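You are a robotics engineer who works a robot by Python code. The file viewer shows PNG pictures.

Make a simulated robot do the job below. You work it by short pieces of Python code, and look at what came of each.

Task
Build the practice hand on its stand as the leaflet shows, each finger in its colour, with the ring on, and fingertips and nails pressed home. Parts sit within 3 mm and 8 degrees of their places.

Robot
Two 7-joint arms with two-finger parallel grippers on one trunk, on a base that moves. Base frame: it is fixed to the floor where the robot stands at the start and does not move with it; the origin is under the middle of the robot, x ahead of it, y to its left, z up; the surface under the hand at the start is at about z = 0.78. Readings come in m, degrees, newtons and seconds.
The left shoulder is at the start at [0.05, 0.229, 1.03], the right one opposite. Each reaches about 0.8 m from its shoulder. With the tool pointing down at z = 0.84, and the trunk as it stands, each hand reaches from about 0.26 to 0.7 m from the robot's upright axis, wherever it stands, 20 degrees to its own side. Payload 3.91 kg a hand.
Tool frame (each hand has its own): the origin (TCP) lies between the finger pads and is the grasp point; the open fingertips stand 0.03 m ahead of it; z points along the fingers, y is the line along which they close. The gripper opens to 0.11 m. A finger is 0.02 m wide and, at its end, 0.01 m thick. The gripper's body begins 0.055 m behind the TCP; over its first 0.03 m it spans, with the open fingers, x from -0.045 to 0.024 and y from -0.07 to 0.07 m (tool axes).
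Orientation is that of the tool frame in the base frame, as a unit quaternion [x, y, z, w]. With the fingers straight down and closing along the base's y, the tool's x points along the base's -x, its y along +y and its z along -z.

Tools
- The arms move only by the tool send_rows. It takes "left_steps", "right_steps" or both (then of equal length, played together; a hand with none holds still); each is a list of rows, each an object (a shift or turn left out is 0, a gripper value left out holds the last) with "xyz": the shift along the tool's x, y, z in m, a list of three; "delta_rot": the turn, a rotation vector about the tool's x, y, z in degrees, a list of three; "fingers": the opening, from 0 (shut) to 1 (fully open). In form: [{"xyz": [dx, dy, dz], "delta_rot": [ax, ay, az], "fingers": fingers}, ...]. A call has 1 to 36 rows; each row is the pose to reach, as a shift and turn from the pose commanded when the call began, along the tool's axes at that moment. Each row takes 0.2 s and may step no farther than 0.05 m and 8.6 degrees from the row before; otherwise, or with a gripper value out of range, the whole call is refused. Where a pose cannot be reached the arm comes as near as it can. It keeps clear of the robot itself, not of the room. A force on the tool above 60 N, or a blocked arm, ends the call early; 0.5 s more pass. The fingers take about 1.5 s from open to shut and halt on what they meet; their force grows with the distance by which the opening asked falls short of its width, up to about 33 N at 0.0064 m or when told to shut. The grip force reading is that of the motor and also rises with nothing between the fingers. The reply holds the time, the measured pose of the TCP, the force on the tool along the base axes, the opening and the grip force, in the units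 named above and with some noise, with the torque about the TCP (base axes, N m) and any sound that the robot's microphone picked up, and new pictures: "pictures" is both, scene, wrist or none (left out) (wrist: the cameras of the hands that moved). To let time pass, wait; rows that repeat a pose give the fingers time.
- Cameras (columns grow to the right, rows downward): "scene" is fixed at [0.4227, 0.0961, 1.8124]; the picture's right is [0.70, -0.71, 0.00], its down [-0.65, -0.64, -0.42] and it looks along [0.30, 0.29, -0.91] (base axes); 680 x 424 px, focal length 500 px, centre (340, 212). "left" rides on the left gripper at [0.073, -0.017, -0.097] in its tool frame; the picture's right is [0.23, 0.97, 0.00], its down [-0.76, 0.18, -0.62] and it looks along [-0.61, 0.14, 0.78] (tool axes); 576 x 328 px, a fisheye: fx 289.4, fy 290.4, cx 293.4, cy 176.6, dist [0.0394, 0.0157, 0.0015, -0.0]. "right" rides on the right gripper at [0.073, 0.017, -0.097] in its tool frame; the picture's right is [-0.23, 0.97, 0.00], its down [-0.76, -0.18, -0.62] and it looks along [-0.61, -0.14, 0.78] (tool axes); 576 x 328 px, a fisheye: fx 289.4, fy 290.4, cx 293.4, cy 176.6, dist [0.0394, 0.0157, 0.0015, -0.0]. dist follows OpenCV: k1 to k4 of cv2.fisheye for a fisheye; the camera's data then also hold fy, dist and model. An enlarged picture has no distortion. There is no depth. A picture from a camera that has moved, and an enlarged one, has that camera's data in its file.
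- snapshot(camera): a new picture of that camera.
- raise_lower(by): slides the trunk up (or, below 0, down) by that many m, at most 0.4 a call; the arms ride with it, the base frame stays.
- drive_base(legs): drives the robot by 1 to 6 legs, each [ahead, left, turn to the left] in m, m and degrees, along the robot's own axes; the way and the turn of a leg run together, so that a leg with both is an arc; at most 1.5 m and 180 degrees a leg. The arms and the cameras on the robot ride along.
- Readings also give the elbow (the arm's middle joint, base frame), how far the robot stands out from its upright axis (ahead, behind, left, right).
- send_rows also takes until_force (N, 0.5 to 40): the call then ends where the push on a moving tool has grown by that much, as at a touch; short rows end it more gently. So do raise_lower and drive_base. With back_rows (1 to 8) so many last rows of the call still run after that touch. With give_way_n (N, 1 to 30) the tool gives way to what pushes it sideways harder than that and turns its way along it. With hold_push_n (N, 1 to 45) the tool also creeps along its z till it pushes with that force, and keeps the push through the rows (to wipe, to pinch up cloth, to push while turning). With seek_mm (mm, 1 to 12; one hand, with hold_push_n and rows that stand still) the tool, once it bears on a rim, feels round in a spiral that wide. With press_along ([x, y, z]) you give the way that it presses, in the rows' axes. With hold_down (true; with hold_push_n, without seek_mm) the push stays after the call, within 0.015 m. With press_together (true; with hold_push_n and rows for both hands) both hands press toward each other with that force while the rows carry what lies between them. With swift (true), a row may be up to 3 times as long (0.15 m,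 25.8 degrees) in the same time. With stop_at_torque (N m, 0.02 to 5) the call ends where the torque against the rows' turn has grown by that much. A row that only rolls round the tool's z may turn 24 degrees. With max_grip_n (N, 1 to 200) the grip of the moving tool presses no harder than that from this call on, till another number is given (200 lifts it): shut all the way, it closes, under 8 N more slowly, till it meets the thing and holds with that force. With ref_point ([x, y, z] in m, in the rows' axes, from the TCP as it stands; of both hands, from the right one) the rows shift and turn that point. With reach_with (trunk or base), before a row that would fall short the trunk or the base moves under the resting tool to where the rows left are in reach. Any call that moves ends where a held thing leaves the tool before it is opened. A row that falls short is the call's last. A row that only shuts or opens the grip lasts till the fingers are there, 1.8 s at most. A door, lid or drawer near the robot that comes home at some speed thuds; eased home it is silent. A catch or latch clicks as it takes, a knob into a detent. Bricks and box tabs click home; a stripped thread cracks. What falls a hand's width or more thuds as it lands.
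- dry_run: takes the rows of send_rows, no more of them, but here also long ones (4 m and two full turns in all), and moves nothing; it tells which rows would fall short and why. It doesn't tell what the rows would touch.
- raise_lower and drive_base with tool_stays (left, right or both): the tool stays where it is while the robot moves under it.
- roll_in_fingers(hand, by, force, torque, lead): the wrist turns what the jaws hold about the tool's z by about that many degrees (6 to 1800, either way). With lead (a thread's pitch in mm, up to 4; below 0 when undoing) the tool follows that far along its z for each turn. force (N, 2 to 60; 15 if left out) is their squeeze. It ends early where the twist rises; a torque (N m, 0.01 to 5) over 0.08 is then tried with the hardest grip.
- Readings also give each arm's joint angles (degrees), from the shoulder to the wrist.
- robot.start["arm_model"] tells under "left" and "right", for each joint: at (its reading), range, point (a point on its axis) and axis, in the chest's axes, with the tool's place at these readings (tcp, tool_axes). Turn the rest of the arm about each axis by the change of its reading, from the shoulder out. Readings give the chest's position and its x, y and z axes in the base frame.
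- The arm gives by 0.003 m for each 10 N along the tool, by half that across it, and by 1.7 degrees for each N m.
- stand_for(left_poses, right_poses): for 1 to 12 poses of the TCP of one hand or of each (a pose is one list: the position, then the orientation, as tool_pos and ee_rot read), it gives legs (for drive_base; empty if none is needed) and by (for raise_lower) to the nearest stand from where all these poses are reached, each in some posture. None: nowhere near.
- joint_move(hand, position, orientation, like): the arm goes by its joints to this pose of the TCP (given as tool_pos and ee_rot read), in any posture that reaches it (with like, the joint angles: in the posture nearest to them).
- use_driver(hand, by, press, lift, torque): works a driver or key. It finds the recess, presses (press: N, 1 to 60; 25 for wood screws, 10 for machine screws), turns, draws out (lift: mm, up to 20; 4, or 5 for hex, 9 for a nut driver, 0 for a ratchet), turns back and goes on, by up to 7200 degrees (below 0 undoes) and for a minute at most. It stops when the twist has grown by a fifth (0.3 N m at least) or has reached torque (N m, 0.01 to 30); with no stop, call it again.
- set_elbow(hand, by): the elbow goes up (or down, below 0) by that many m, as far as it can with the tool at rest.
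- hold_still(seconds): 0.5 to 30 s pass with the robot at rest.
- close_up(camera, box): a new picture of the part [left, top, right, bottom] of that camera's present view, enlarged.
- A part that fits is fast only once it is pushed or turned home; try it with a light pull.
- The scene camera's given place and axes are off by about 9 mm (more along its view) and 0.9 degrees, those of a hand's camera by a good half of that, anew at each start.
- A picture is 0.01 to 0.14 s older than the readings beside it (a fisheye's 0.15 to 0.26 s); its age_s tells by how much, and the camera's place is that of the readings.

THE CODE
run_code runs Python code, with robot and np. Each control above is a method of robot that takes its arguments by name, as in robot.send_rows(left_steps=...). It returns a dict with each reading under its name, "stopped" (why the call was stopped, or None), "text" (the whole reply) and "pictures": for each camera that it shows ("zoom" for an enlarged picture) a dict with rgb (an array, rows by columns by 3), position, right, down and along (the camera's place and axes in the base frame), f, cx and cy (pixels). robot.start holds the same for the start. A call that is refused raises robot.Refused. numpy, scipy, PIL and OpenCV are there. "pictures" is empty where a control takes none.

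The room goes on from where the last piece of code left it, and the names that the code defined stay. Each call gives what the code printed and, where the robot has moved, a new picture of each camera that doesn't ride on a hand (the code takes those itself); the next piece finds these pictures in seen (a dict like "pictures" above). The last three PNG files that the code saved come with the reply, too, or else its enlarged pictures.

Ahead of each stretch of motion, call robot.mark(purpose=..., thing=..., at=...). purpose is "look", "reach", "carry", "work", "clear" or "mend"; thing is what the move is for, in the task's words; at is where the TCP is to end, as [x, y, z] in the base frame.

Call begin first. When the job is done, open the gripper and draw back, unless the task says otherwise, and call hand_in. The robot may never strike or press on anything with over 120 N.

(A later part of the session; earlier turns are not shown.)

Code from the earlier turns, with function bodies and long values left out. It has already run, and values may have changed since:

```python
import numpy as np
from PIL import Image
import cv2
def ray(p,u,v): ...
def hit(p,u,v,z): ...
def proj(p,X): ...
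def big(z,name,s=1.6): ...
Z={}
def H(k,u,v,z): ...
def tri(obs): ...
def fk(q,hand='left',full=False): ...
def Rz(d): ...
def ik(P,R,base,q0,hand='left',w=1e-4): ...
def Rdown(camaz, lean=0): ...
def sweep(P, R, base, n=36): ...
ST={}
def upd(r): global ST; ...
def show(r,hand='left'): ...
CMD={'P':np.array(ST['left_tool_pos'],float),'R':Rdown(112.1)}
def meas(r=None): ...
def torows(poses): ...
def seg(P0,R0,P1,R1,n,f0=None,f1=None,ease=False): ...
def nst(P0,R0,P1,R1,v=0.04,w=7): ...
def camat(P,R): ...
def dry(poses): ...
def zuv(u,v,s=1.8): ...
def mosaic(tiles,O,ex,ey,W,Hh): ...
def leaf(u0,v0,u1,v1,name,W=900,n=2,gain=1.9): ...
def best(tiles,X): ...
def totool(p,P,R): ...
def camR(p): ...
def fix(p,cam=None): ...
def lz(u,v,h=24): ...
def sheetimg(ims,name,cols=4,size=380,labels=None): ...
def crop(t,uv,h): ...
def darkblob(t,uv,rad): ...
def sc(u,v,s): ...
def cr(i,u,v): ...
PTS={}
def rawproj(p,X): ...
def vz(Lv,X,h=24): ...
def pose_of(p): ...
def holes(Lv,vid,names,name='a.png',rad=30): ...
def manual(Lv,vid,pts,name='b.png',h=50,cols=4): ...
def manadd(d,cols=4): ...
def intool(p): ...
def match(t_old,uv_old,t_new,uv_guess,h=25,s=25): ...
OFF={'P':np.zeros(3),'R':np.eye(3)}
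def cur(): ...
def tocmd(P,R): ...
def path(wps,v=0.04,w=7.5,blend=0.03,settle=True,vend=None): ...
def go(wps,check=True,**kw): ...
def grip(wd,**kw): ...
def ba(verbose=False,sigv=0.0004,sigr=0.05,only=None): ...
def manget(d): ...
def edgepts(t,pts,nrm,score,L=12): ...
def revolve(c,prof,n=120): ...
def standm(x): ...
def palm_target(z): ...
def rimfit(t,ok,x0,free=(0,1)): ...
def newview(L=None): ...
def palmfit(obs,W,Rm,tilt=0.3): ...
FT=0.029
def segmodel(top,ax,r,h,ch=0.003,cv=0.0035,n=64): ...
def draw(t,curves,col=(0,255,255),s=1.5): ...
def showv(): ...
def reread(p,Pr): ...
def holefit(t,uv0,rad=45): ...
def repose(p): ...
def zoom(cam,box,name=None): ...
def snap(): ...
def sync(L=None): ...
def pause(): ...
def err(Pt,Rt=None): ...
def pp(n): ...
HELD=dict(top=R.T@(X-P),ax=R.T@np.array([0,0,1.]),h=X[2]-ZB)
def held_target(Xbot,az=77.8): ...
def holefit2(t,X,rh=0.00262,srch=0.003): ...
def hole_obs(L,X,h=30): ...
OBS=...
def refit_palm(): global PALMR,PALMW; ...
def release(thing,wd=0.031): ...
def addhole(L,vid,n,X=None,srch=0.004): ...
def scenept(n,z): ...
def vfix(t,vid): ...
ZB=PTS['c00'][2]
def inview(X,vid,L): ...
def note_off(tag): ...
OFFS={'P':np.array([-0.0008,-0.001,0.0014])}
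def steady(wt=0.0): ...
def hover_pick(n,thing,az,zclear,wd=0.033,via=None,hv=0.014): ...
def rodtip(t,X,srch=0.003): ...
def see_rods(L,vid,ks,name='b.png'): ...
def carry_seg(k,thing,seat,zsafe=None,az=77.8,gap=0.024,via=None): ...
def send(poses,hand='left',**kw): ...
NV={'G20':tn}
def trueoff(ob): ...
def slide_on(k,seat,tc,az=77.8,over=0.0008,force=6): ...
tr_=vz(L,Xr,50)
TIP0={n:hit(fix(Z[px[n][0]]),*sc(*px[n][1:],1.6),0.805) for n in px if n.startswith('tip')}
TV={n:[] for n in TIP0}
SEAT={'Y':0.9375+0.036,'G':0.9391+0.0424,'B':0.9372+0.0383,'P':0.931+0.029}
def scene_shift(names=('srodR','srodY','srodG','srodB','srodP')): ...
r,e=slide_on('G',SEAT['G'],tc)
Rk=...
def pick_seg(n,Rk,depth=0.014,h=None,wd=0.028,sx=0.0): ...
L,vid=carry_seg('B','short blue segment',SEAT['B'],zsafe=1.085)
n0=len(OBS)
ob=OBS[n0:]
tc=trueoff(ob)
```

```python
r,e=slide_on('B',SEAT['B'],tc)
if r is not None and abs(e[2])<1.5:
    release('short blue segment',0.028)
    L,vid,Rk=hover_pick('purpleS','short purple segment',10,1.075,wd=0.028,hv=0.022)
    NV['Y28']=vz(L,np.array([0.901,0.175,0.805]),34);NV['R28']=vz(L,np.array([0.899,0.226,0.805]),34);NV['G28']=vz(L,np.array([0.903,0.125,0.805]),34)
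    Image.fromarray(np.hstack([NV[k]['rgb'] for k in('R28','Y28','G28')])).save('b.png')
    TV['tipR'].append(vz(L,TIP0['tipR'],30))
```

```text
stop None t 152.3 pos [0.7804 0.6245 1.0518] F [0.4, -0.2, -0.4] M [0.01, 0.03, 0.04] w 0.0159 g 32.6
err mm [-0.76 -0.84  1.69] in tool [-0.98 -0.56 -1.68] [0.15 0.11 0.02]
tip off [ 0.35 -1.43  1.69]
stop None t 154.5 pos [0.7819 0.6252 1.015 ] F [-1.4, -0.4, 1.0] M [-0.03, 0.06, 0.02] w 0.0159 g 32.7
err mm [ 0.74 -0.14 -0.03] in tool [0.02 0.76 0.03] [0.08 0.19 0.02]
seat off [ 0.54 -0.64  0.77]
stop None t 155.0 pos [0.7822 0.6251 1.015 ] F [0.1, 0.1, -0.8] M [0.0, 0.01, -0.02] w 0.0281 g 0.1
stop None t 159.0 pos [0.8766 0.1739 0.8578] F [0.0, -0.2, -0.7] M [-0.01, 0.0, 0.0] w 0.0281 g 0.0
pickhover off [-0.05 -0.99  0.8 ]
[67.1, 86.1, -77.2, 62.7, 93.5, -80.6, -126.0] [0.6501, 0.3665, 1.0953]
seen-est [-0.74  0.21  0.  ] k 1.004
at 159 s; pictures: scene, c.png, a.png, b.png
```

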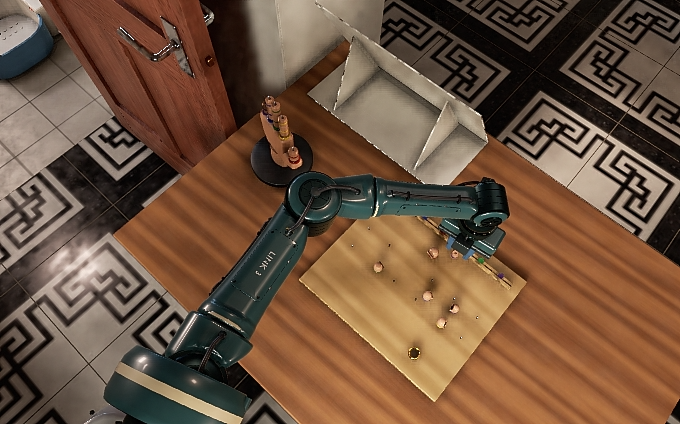

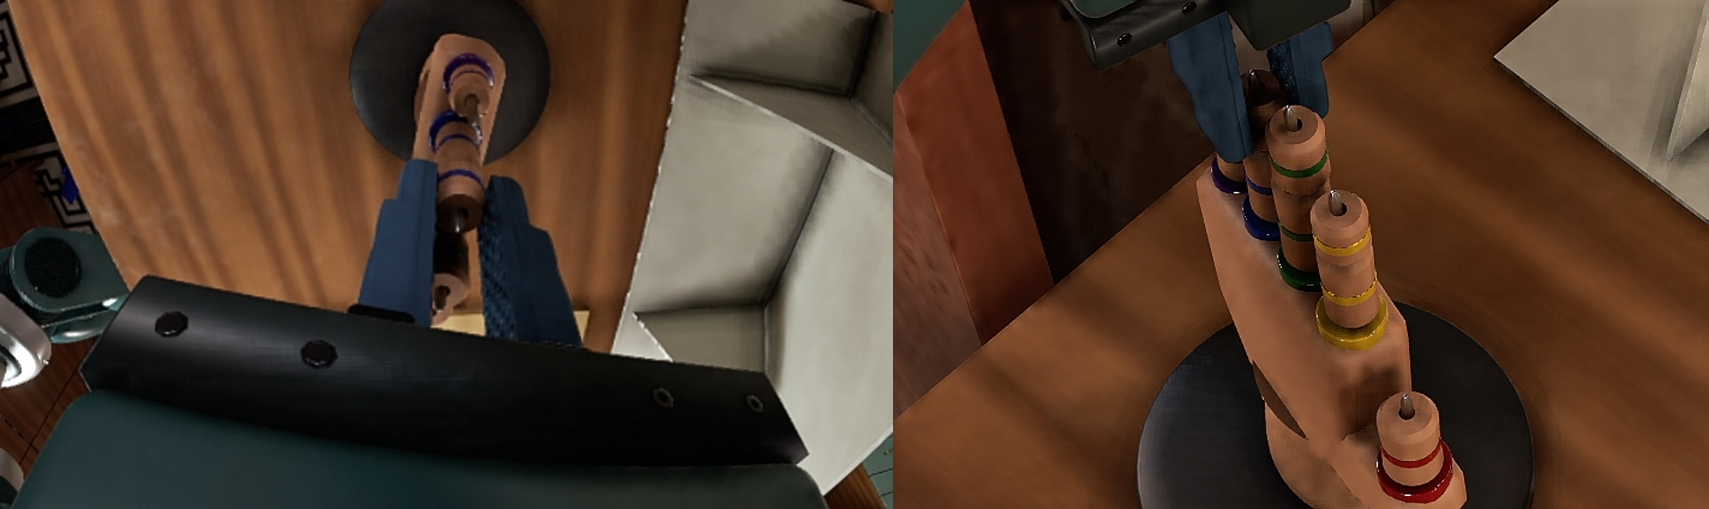

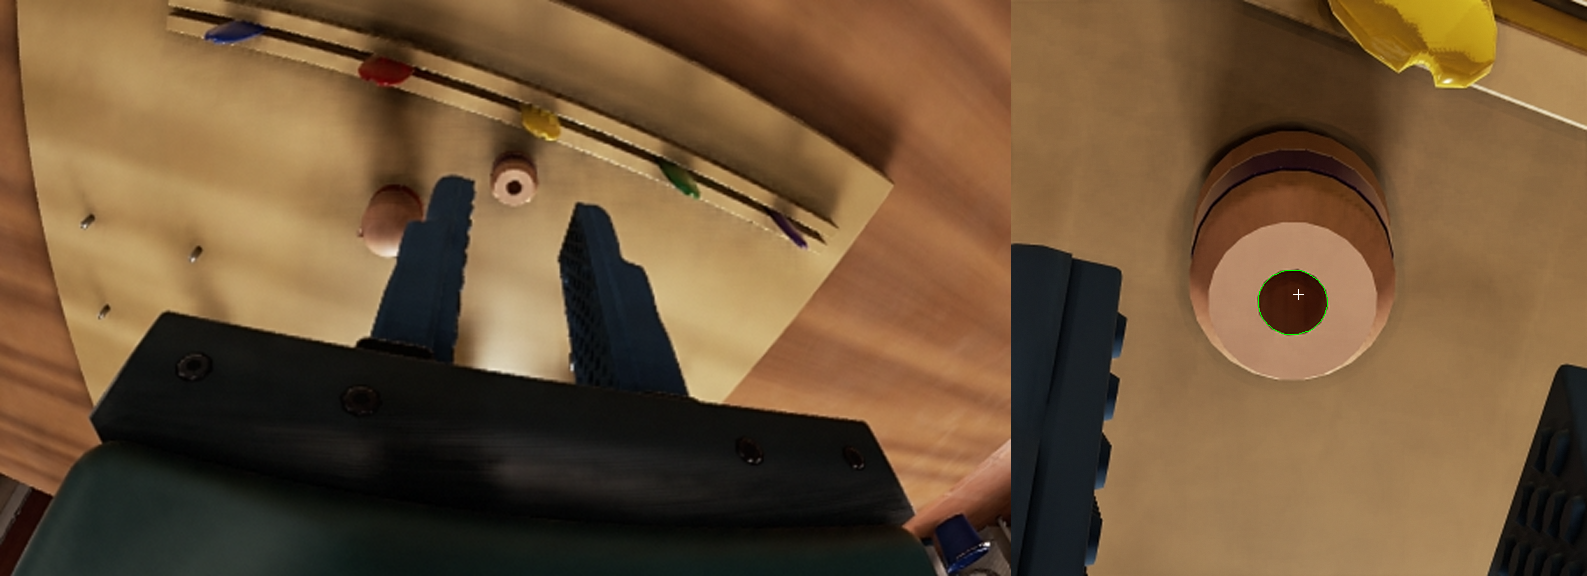

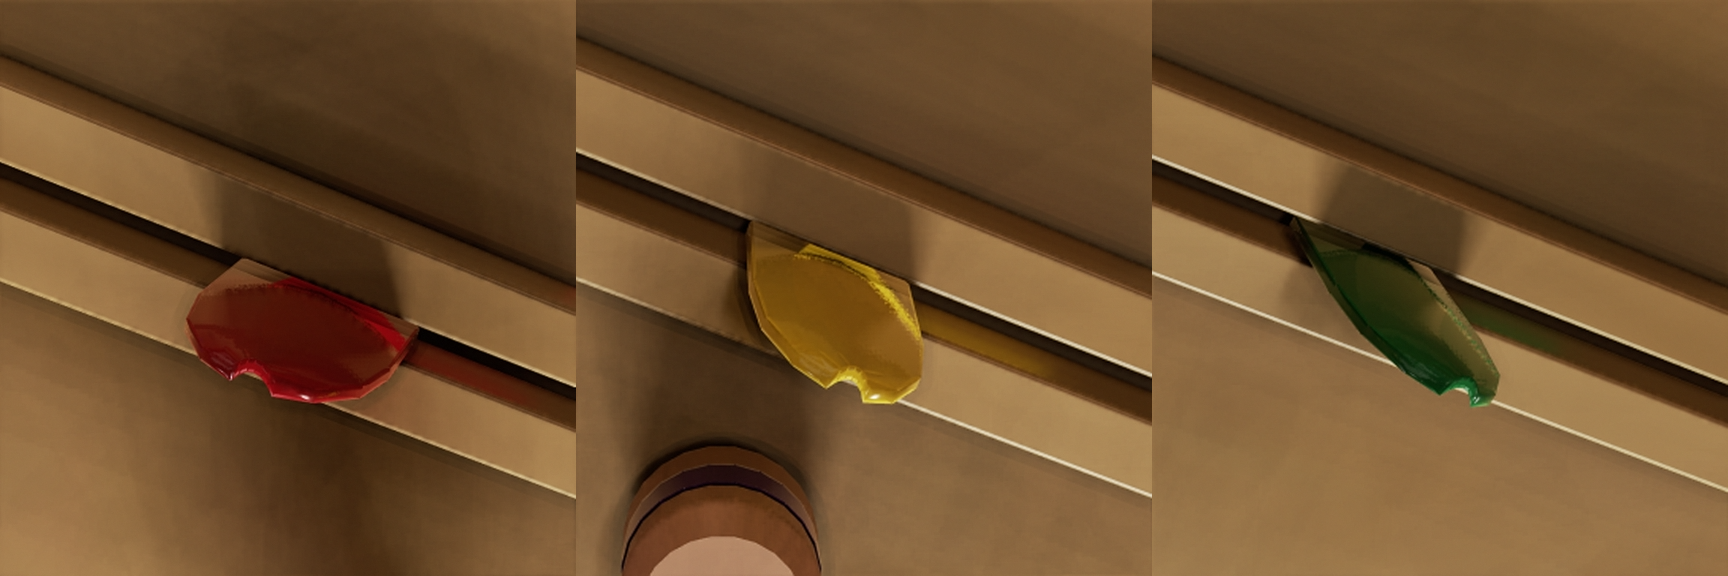

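```python
im=pick_seg('purpleS',Rk,0.0105,wd=0.025)
L,vid=carry_seg('P','short purple segment',SEAT['P'],zsafe=1.075)
n0=len(OBS);see_rods(L,vid,'P');ob=OBS[n0:];del OBS[n0:];tc=trueoff(ob)
```

```text
true-CMD [ 0.69 -1.2   0.8 ] read-CMD [-0.05 -0.99  0.8 ]
stop None t 160.7 pos [0.8756 0.1756 0.8248] F [0.6, -0.4, 0.3] M [0.03, 0.02, 0.01] w 0.0253 g 0.1
err mm [-0.85  1.01  0.3 ] in tool [-0.66 -1.15 -0.29] [0.09 0.24 0.1 ]
pick off [-0.61  0.16  0.3 ]
stop None t 161.3 pos [0.8756 0.1757 0.8248] F [-0.5, -0.6, 0.1] M [0.0, -0.02, 0.0] w 0.0144 g 33.4
moved at grip [-1.16 -0.92  0.01] k 1.002
{'top': array([-0.4,  0.4, 18.8]), 'ax': array([   -3.8,     0. , -1000. ]), 'h': np.float64(17.2)}
stop None t 165.6 pos [0.7875 0.651  1.0443] F [0.7, -0.3, 0.0] M [-0.01, -0.01, 0.03] w 0.0143 g 32.8
err mm [ 1.38  1.07 -1.03] in tool [1.35 1.11 1.03] [-0.09 -0.19  0.02]
[71.9, 130.4, -70.2, 42.0, 94.0, -102.2, -120.3] [0.5141, 0.5409, 1.1687]
held now [-0.51  0.34 18.8 ] k 1.011
srodP q 0.75 [-0.77  1.15  0.  ]
true-CMD [ 1.95 -0.58 -1.03] read-CMD [ 1.18  0.57 -1.03]
at 166 s; pictures: scene, a.png, b.png
```

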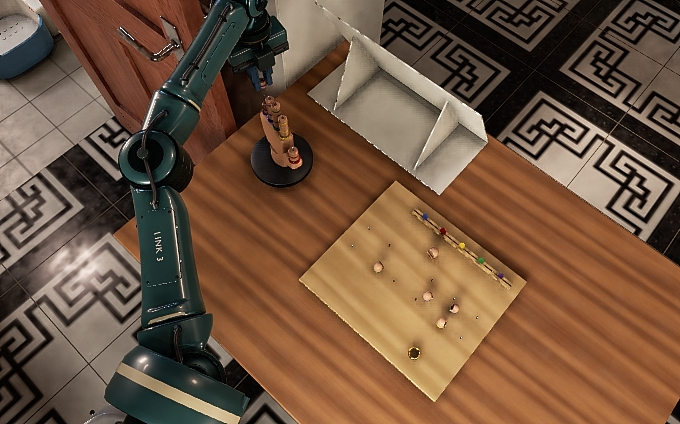

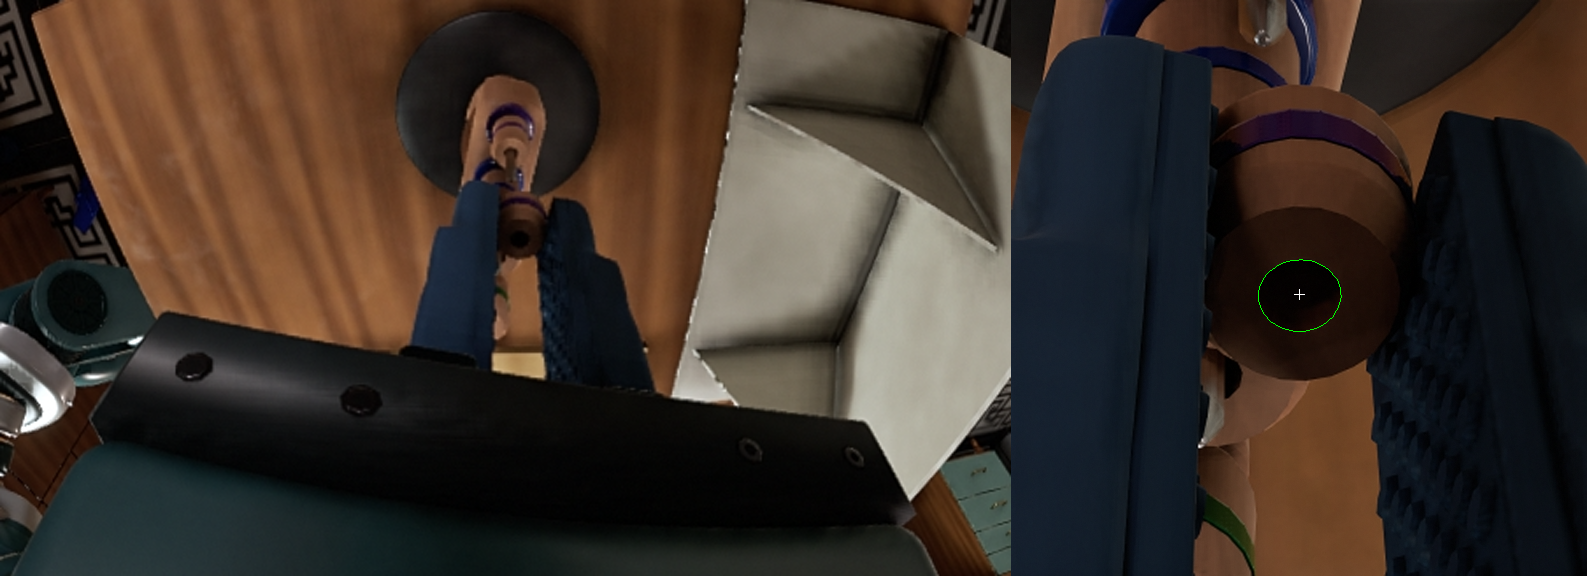

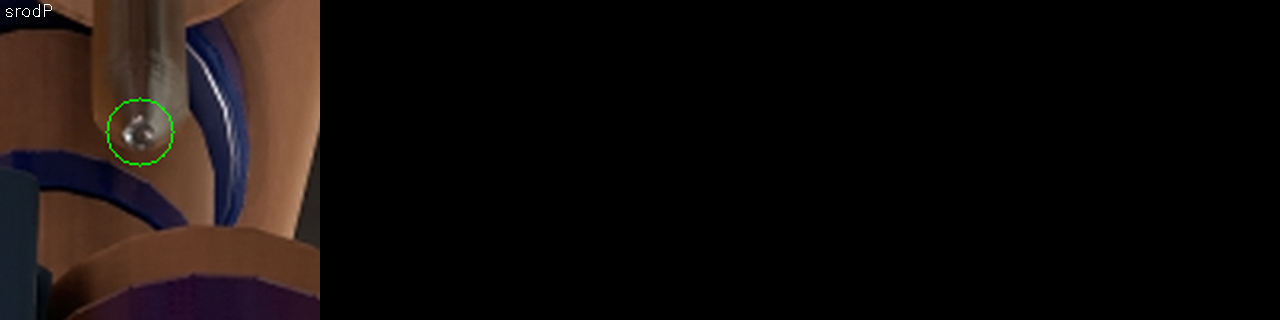

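```python
r,e=slide_on('P',SEAT['P'],tc)
def ringm(c,ro,ri,h): return [revolve([c[0],c[1],ZB],[p],72) for p in[(ro,0),(ro,h),(ri,h),(ri,0)]]
c_=hit(fix(Z['c']),*sc(427,273,1.6),ZB+0.007);print(c_,hit(fix(tr_),*sc(435,308,1.5),ZB+0.007),np.linalg.norm(hit(fix(tr_),*sc(250,320,1.5),ZB+0.007)-hit(fix(tr_),*sc(620,300,1.5),ZB+0.007)),np.linalg.norm(hit(fix(tr_),*sc(278,320,1.5),ZB+0.007)-hit(fix(tr_),*sc(590,300,1.5),ZB+0.007)))
c2=hit(fix(tr_),*sc(435,308,1.5),ZB+0.007)
Image.fromarray(np.hstack([draw(tr_,ringm(c2,0.012,0.010,0.007)),cv2.resize(crop({'rgb':draw(Z['c'],ringm(c_,0.012,0.010,0.007),s=4)},np.array([427,273])*2.5,216),(864,864))])).save('a.png')
```

```text
stop None t 167.4 pos [0.7861 0.6485 1.0238] F [-0.1, 0.1, -0.6] M [0.0, 0.0, -0.04] w 0.0143 g 33.1
err mm [-0.04 -0.57 -0.75] in tool [-0.56  0.07  0.76] [-0.1  -0.35  0.02]
tip off [ 1.28 -1.16 -0.75]
stop None t 169.4 pos [0.7864 0.6502 0.9956] F [-0.4, -0.6, 0.6] M [0.02, 0.01, 0.02] w 0.0143 g 33.2
err mm [ 0.26  1.13 -0.43] in tool [1.17 0.01 0.43] [-0.09 -0.19 -0.14]
seat off [0.06 0.63 0.37]
[0.6615 0.1004 0.7958] [0.6621 0.1019 0.7958] 0.02326386142760403 0.0196165272181012
at 169 s; pictures: scene, c.png, a.png
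```

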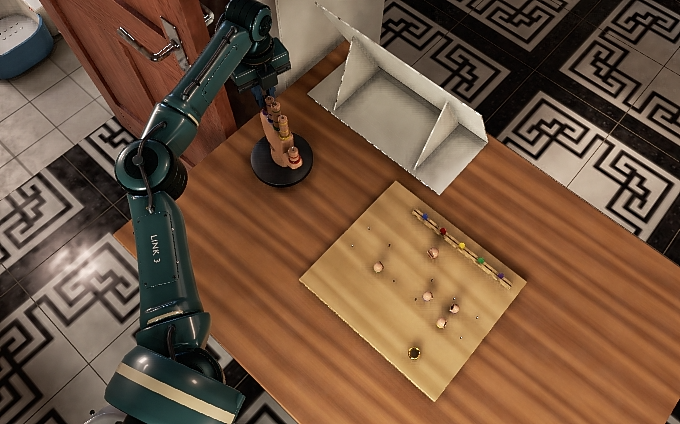

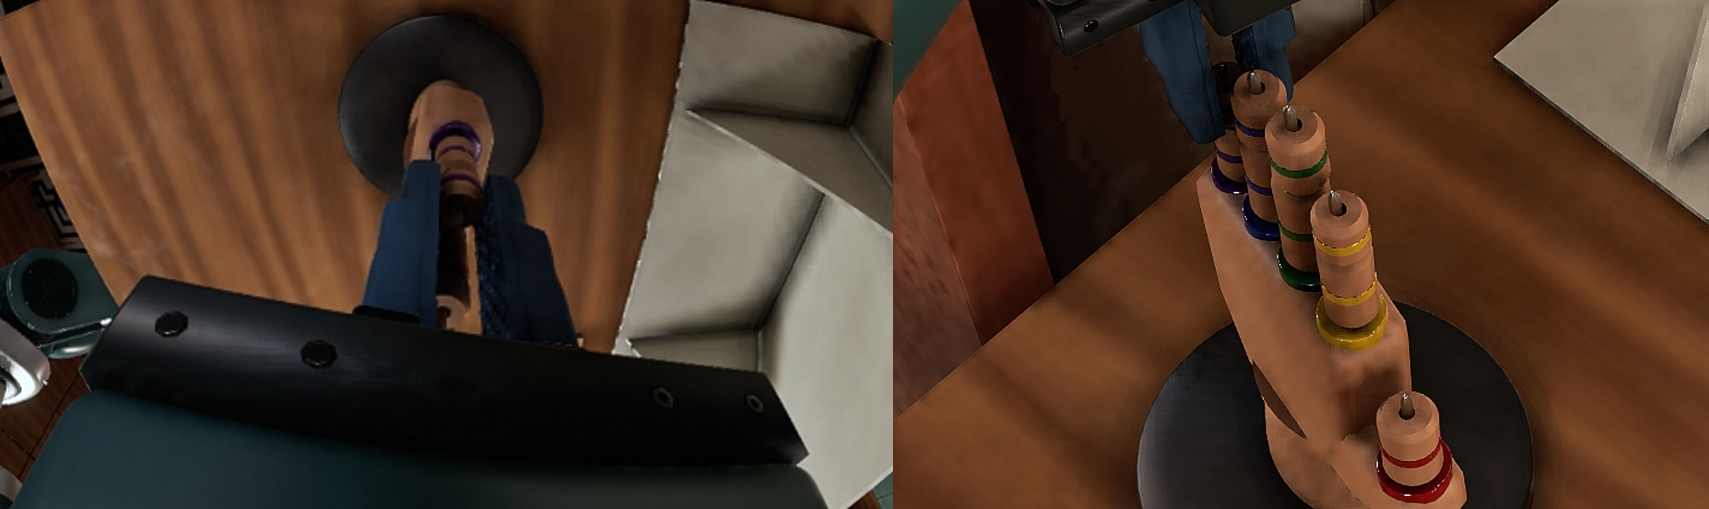

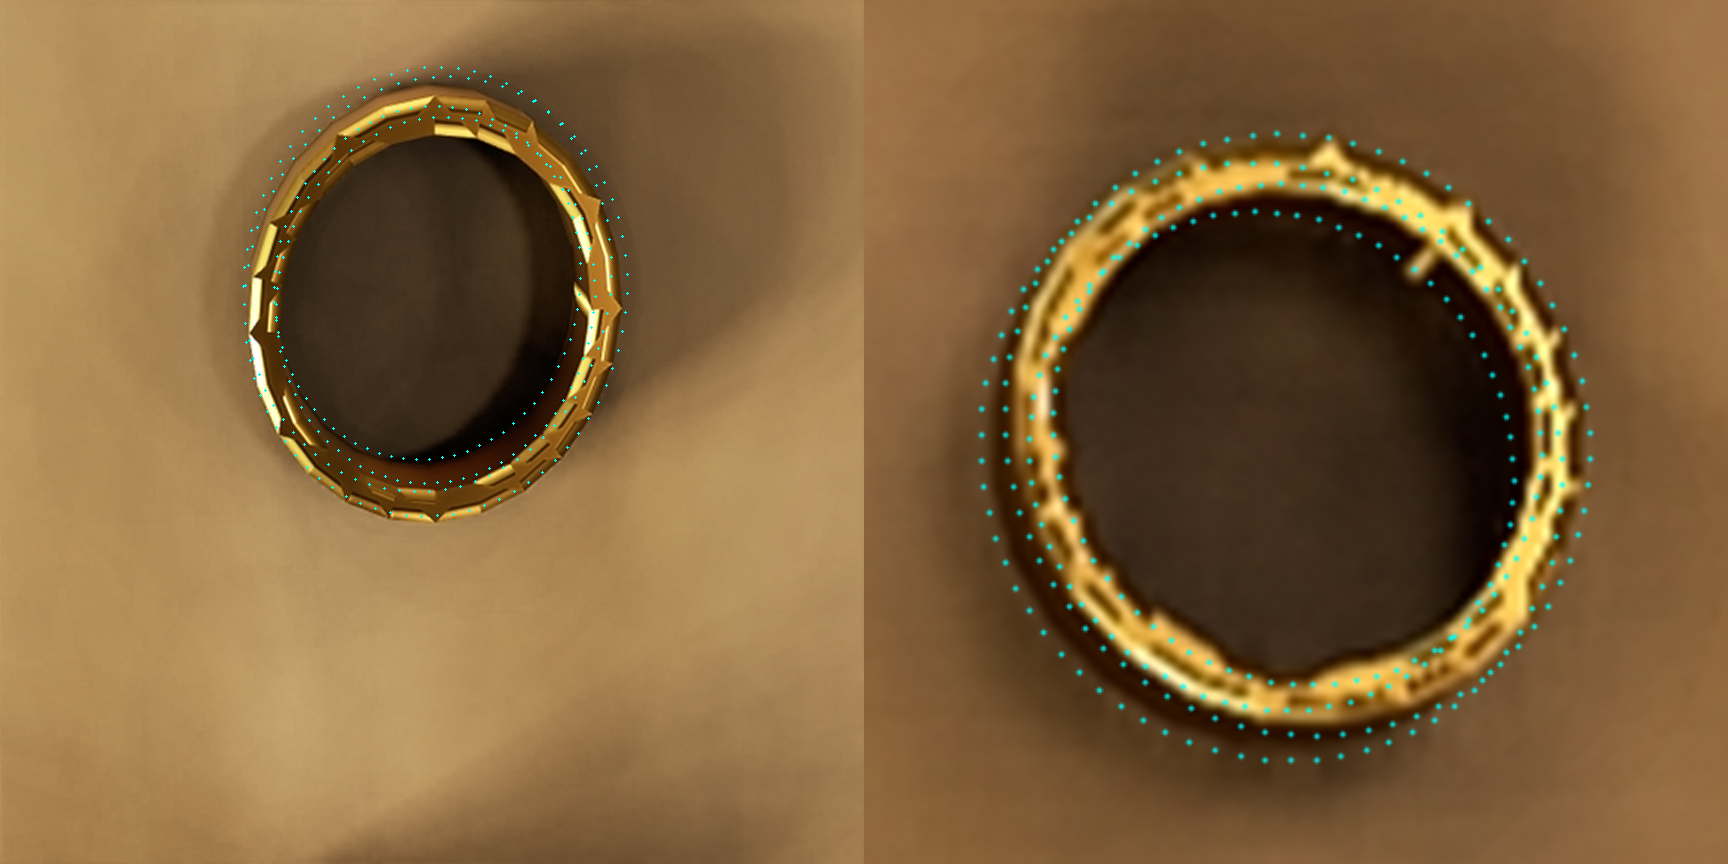

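```python
def hover(X,thing,az,zclear,wd,hv,via=None,at=None):
    Rk=Rdown(az);Hv=np.r_[X[:2],X[2]+hv+FT];steady();P,R=cur()
    robot.mark(purpose='reach',thing=thing,at=(at if at is not None else X+[0,0,0.015]).tolist())
    wps=[(np.r_[P[:2],zclear],R,None,0.03)]+(via(P,R,Hv,Rk) if via else [])+[(Hv+[0,0,0.04],Rk,wd),(Hv,Rk,wd,0.013)]
    go(wps,blend=0.02,settle=False);L,vid=pause();note_off('pickhover');print(ST['left_joint angles'],ST['left_elbow'])
    return L,vid,Rk
release('short purple segment',0.026)
RING=np.array([0.6617,0.1008,ZB+0.007])
L,vid,Rk=hover(RING,'ring',78,1.08,0.036,0.012,at=RING+[0,0,0.024])
t=vz(L,RING,34);big(L,'b.png',1.6);Image.fromarray(draw(t,ringm(RING,0.0115,0.0094,0.007),s=1.8)).save('a.png')
for n in ['tipY','tipP']: TV[n].append(vz(L,TIP0[n],34))
```

```text
stop None t 170.0 pos [0.7865 0.6502 0.9955] F [0.6, -0.3, 0.5] M [0.02, 0.01, -0.01] w 0.0259 g 0.1
stop None t 174.9 pos [0.6602 0.1014 0.8376] F [0.6, 0.0, -0.4] M [-0.02, 0.0, 0.01] w 0.0349 g 0.1
pickhover off [-1.8   0.1   0.73]
[66.7, 91.2, -82.0, 113.0, 84.6, -75.9, -11.8] [0.6406, 0.3898, 1.1034]
at 175 s; pictures: scene, b.png, a.png
```

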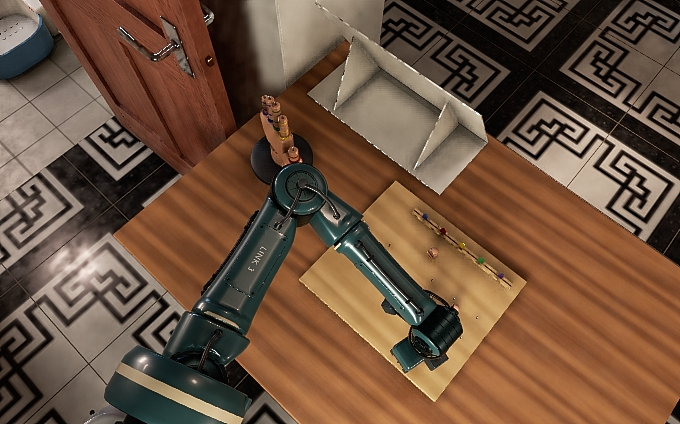

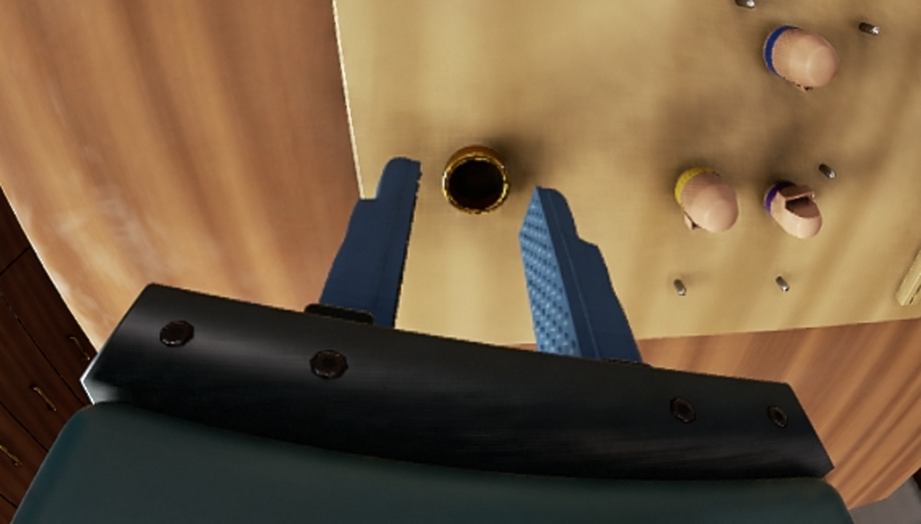

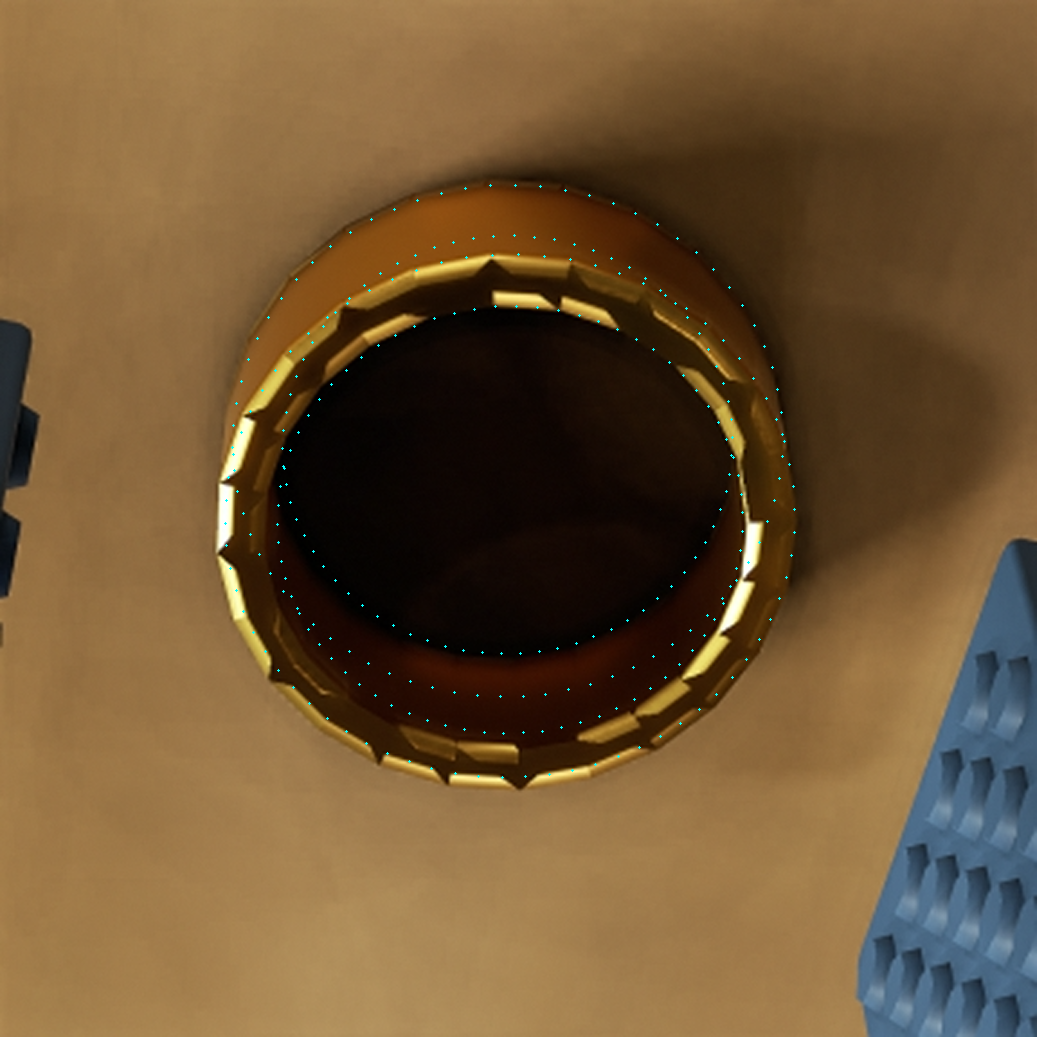

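```python
TV['tipB'].append(vz(L,TIP0['tipB'],34))
Pk=np.r_[RING[:2],ZB+0.002+FT];steady(0.5)
r=go([(Pk+[0,0,0.008],Rk,0.033,0.005),(Pk,Rk,0.032,0.004)],blend=0.003,settle=False,until_force=4);e=err(Pk,Rk)
if r['stopped'] is None and abs(e[2])<1.6:
    grip(0.0);sync();P,R=meas();L=snap();t=vz(L,RING,40)
    Xp=RING-R[:,1]*((RING-P)@R[:,1]-0.0003)
    Image.fromarray(draw(t,ringm(Xp,0.0115,0.0096,0.008),s=1.8)).save('a.png');print(R.T@(Xp-P))
```

```text
stop None t 176.8 pos [0.6612 0.0995 0.8201] F [-0.6, -1.0, 0.5] M [0.0, 0.01, -0.01] w 0.0331 g 0.5
err mm [-0.5  -1.3   0.33] in tool [-1.37 -0.23 -0.33] [-0.18 -0.14  0.39]
stop None t 177.3 pos [0.6611 0.0995 0.8201] F [-0.9, 1.2, -0.2] M [-0.02, 0.02, -0.02] w 0.0217 g 33.3
[0.0015 0.0003 0.0243]
at 177 s; pictures: scene, a.png
```

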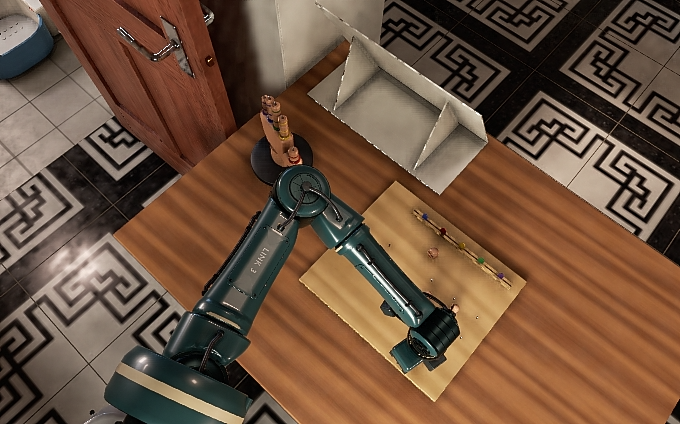

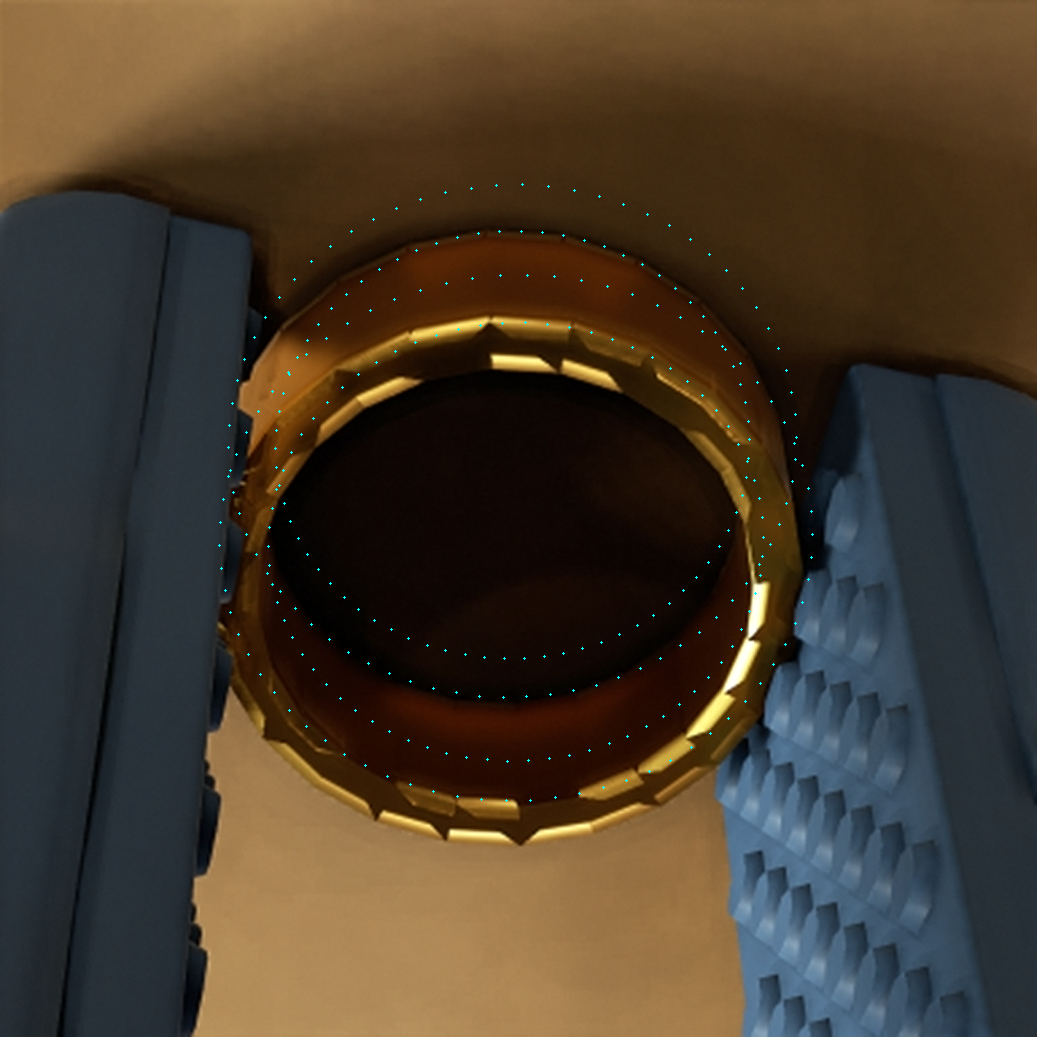

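```python
Xg=hit(fix(t),*sc(515,581,1.8),ZB+0.008);HELD.clear();HELD.update(top=R.T@(Xg-P),ax=R.T@np.array([0,0,1.]),h=0.008);HELD['ax'][1]=0;print(HELD)
def carry(Xhov,Xend,thing,zsafe=None,az=77.8,via=None,lift=0.04,sweep=None):
    steady();P,R=cur();Ph,Rh=held_target(Xhov,az)
    robot.mark(purpose='carry',thing=thing,at=held_target(Xend,az)[0].tolist())
    ztop=max(Ph[2]+0.02,zsafe or 0);e_=np.r_[(P-Ph)[:2]/np.linalg.norm((P-Ph)[:2]),0];Q=np.r_[Ph[:2],ztop-0.004]+e_*0.12
    mid=[((P+[0,0,lift]+Q)/2,Rdown(sweep),None)] if sweep is not None else []
    wps=[(P+[0,0,lift],R,None,0.025)]+mid+[(Q,Rh,None),(np.r_[Ph[:2],ztop],Rh,None,0.03),(Ph,Rh,None,0.010)]
    go(wps,blend=0.03,settle=False);L,vid=pause();err(Ph,Rh);print(ST['left_joint angles'],ST['left_elbow'])
    return L,vid
def ringat(top,R): 
    ax=R@HELD['ax'];return [revolve(top-ax*z,[(r_,0)],72) for r_,z in[(0.0115,0),(0.0096,0),(0.0115,0.008),(0.0096,0.008)]]
L,vid=carry(PTS['srodB']+[0,0,0.028],PTS['scolB'],'ring',zsafe=1.085)
P,R=meas();top=P+R@HELD['top'];t=vz(L,top-[0,0,0.01],44);Image.fromarray(draw(t,ringat(top,R),s=1.8)).save('a.png')
n0=len(OBS);see_rods(L,vid,'BP');ob=OBS[n0:];del OBS[n0:];tc=trueoff(ob)
s=zoom('scene',[215,60,328,140]);Image.fromarray(draw(s,ringat(top+(tc-(P-CMD['P']))*[1,1,0],R)[:1],s=2)).save('c.png')
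```

```text
{'top': array([0.0001, 0.0006, 0.0233]), 'ax': array([-0.0025,  0.    , -1.    ]), 'h': 0.008}
stop None t 181.9 pos [0.7802 0.6267 1.0668] F [0.0, 0.5, -0.4] M [0.02, -0.03, -0.02] w 0.0216 g 32.8
err mm [-0.75  1.2  -0.12] in tool [ 1.01 -0.99  0.11] [-0.14 -0.01  0.02]
[73.5, 132.9, -66.4, 50.9, 92.0, -105.7, -113.7] [0.5006, 0.5498, 1.1737]
srodB q 0.9 [-1.49  0.27  0.  ]
srodP q 0.79 [-1.5   0.58  0.  ]
true-CMD [ 0.54  0.27 -0.12] read-CMD [-0.95  0.7  -0.12]
at 182 s; pictures: scene, a.png, b.png, c.png
```

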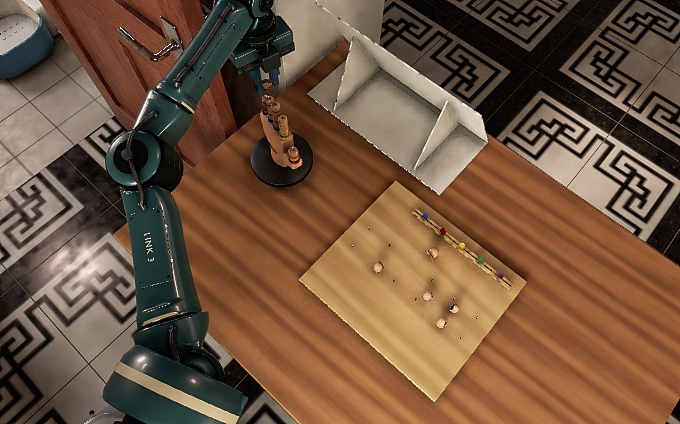

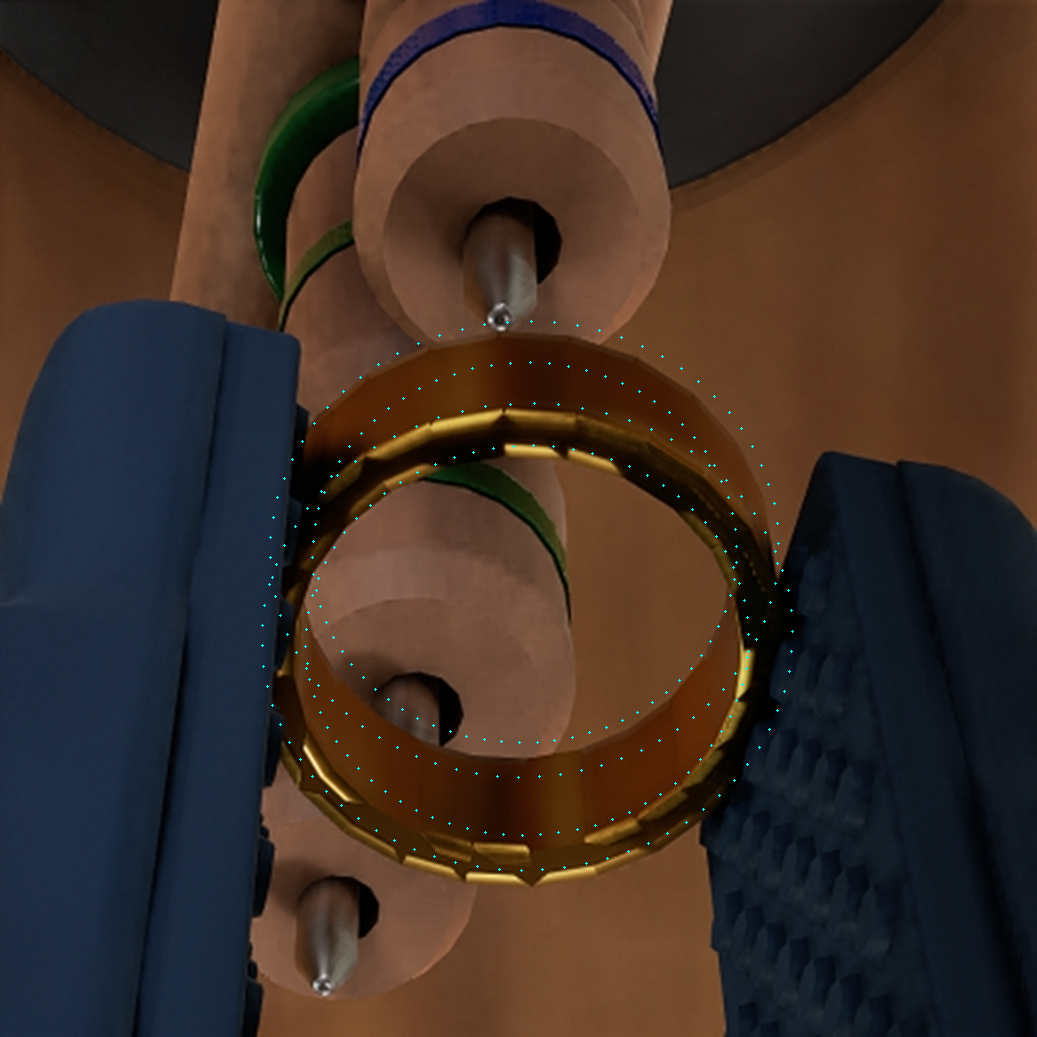

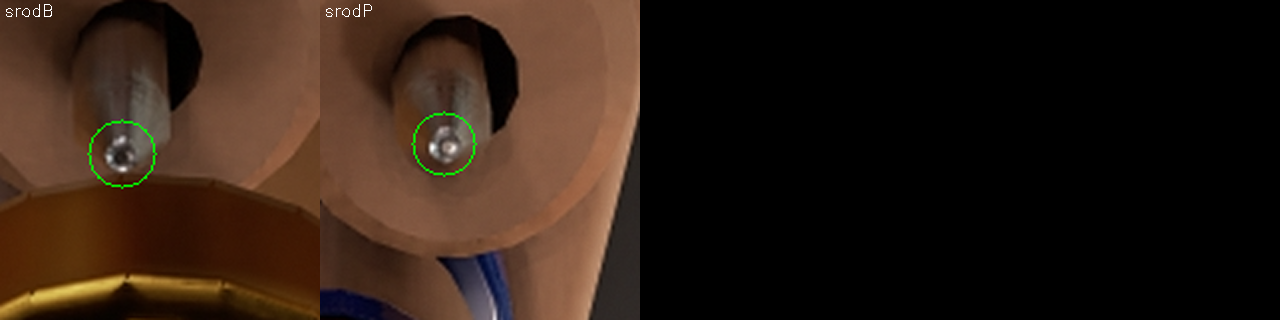

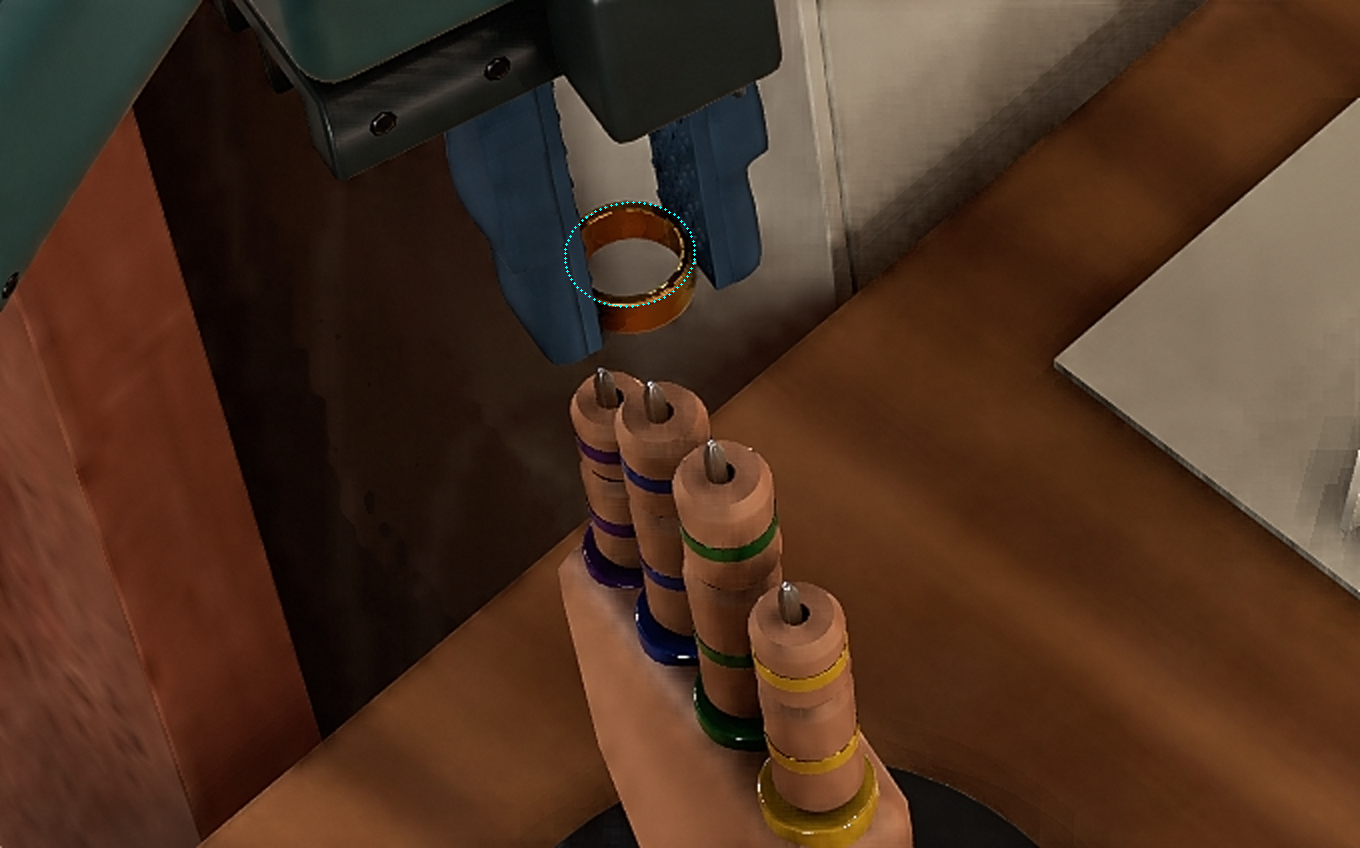

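```python
HELD['top']=HELD['top']+[-0.0004,-0.0002,0]
tip=PTS['srodB'].copy();steady();seat=0.9372
P1,R1=held_target(np.r_[tip[:2]+[0.0003,0],1.002]);P2,_=held_target(np.r_[tip[:2],seat])
d=np.r_[(0.5*tc+0.5*np.array([0.0009,-0.0006,0])-OFFS['P'])[:2],0]
go([(P1-d+[0,0,0.012],R1,None,0.01),(P1-d,R1,None,0.005)],blend=0.003,settle=False);e=err(P1,R1);note_off('tip')
if np.hypot(e[0],e[1])<2.0:
    r=go([(P1-d-[0,0,0.008],R1,None,0.0035),(P1-d*0.5-[0,0,0.02],R1,None,0.005),(P2-d*0.3,R1,None,0.005)],until_force=6,settle=False,blend=0.001);e=err(P2,R1);note_off('seat')
    L=snap();P,R=meas();big(vz(L,P+R@HELD['top'],50),'a.png',1.5);sS=zoom('scene',[220,85,333,165]);big(sS,'c.png',1.6)
```

```text
stop None t 184.0 pos [0.7817 0.6249 1.0336] F [0.1, -0.5, -0.5] M [0.02, -0.01, -0.02] w 0.0216 g 33.2
err mm [ 0.27 -0.75  0.27] in tool [-0.68  0.42 -0.26] [-0.05  0.06  0.18]
tip off [ 0.99 -0.91  0.27]
stop None t 187.4 pos [0.7814 0.626  0.9688] F [0.0, -1.0, 0.4] M [0.0, -0.02, -0.01] w 0.0216 g 33.1
err mm [0.27 0.35 0.27] in tool [ 0.4   0.19 -0.27] [ 0.   -0.19 -0.14]
seat off [ 0.35 -0.05  0.27]
at 187 s; pictures: scene, a.png, c.png
```

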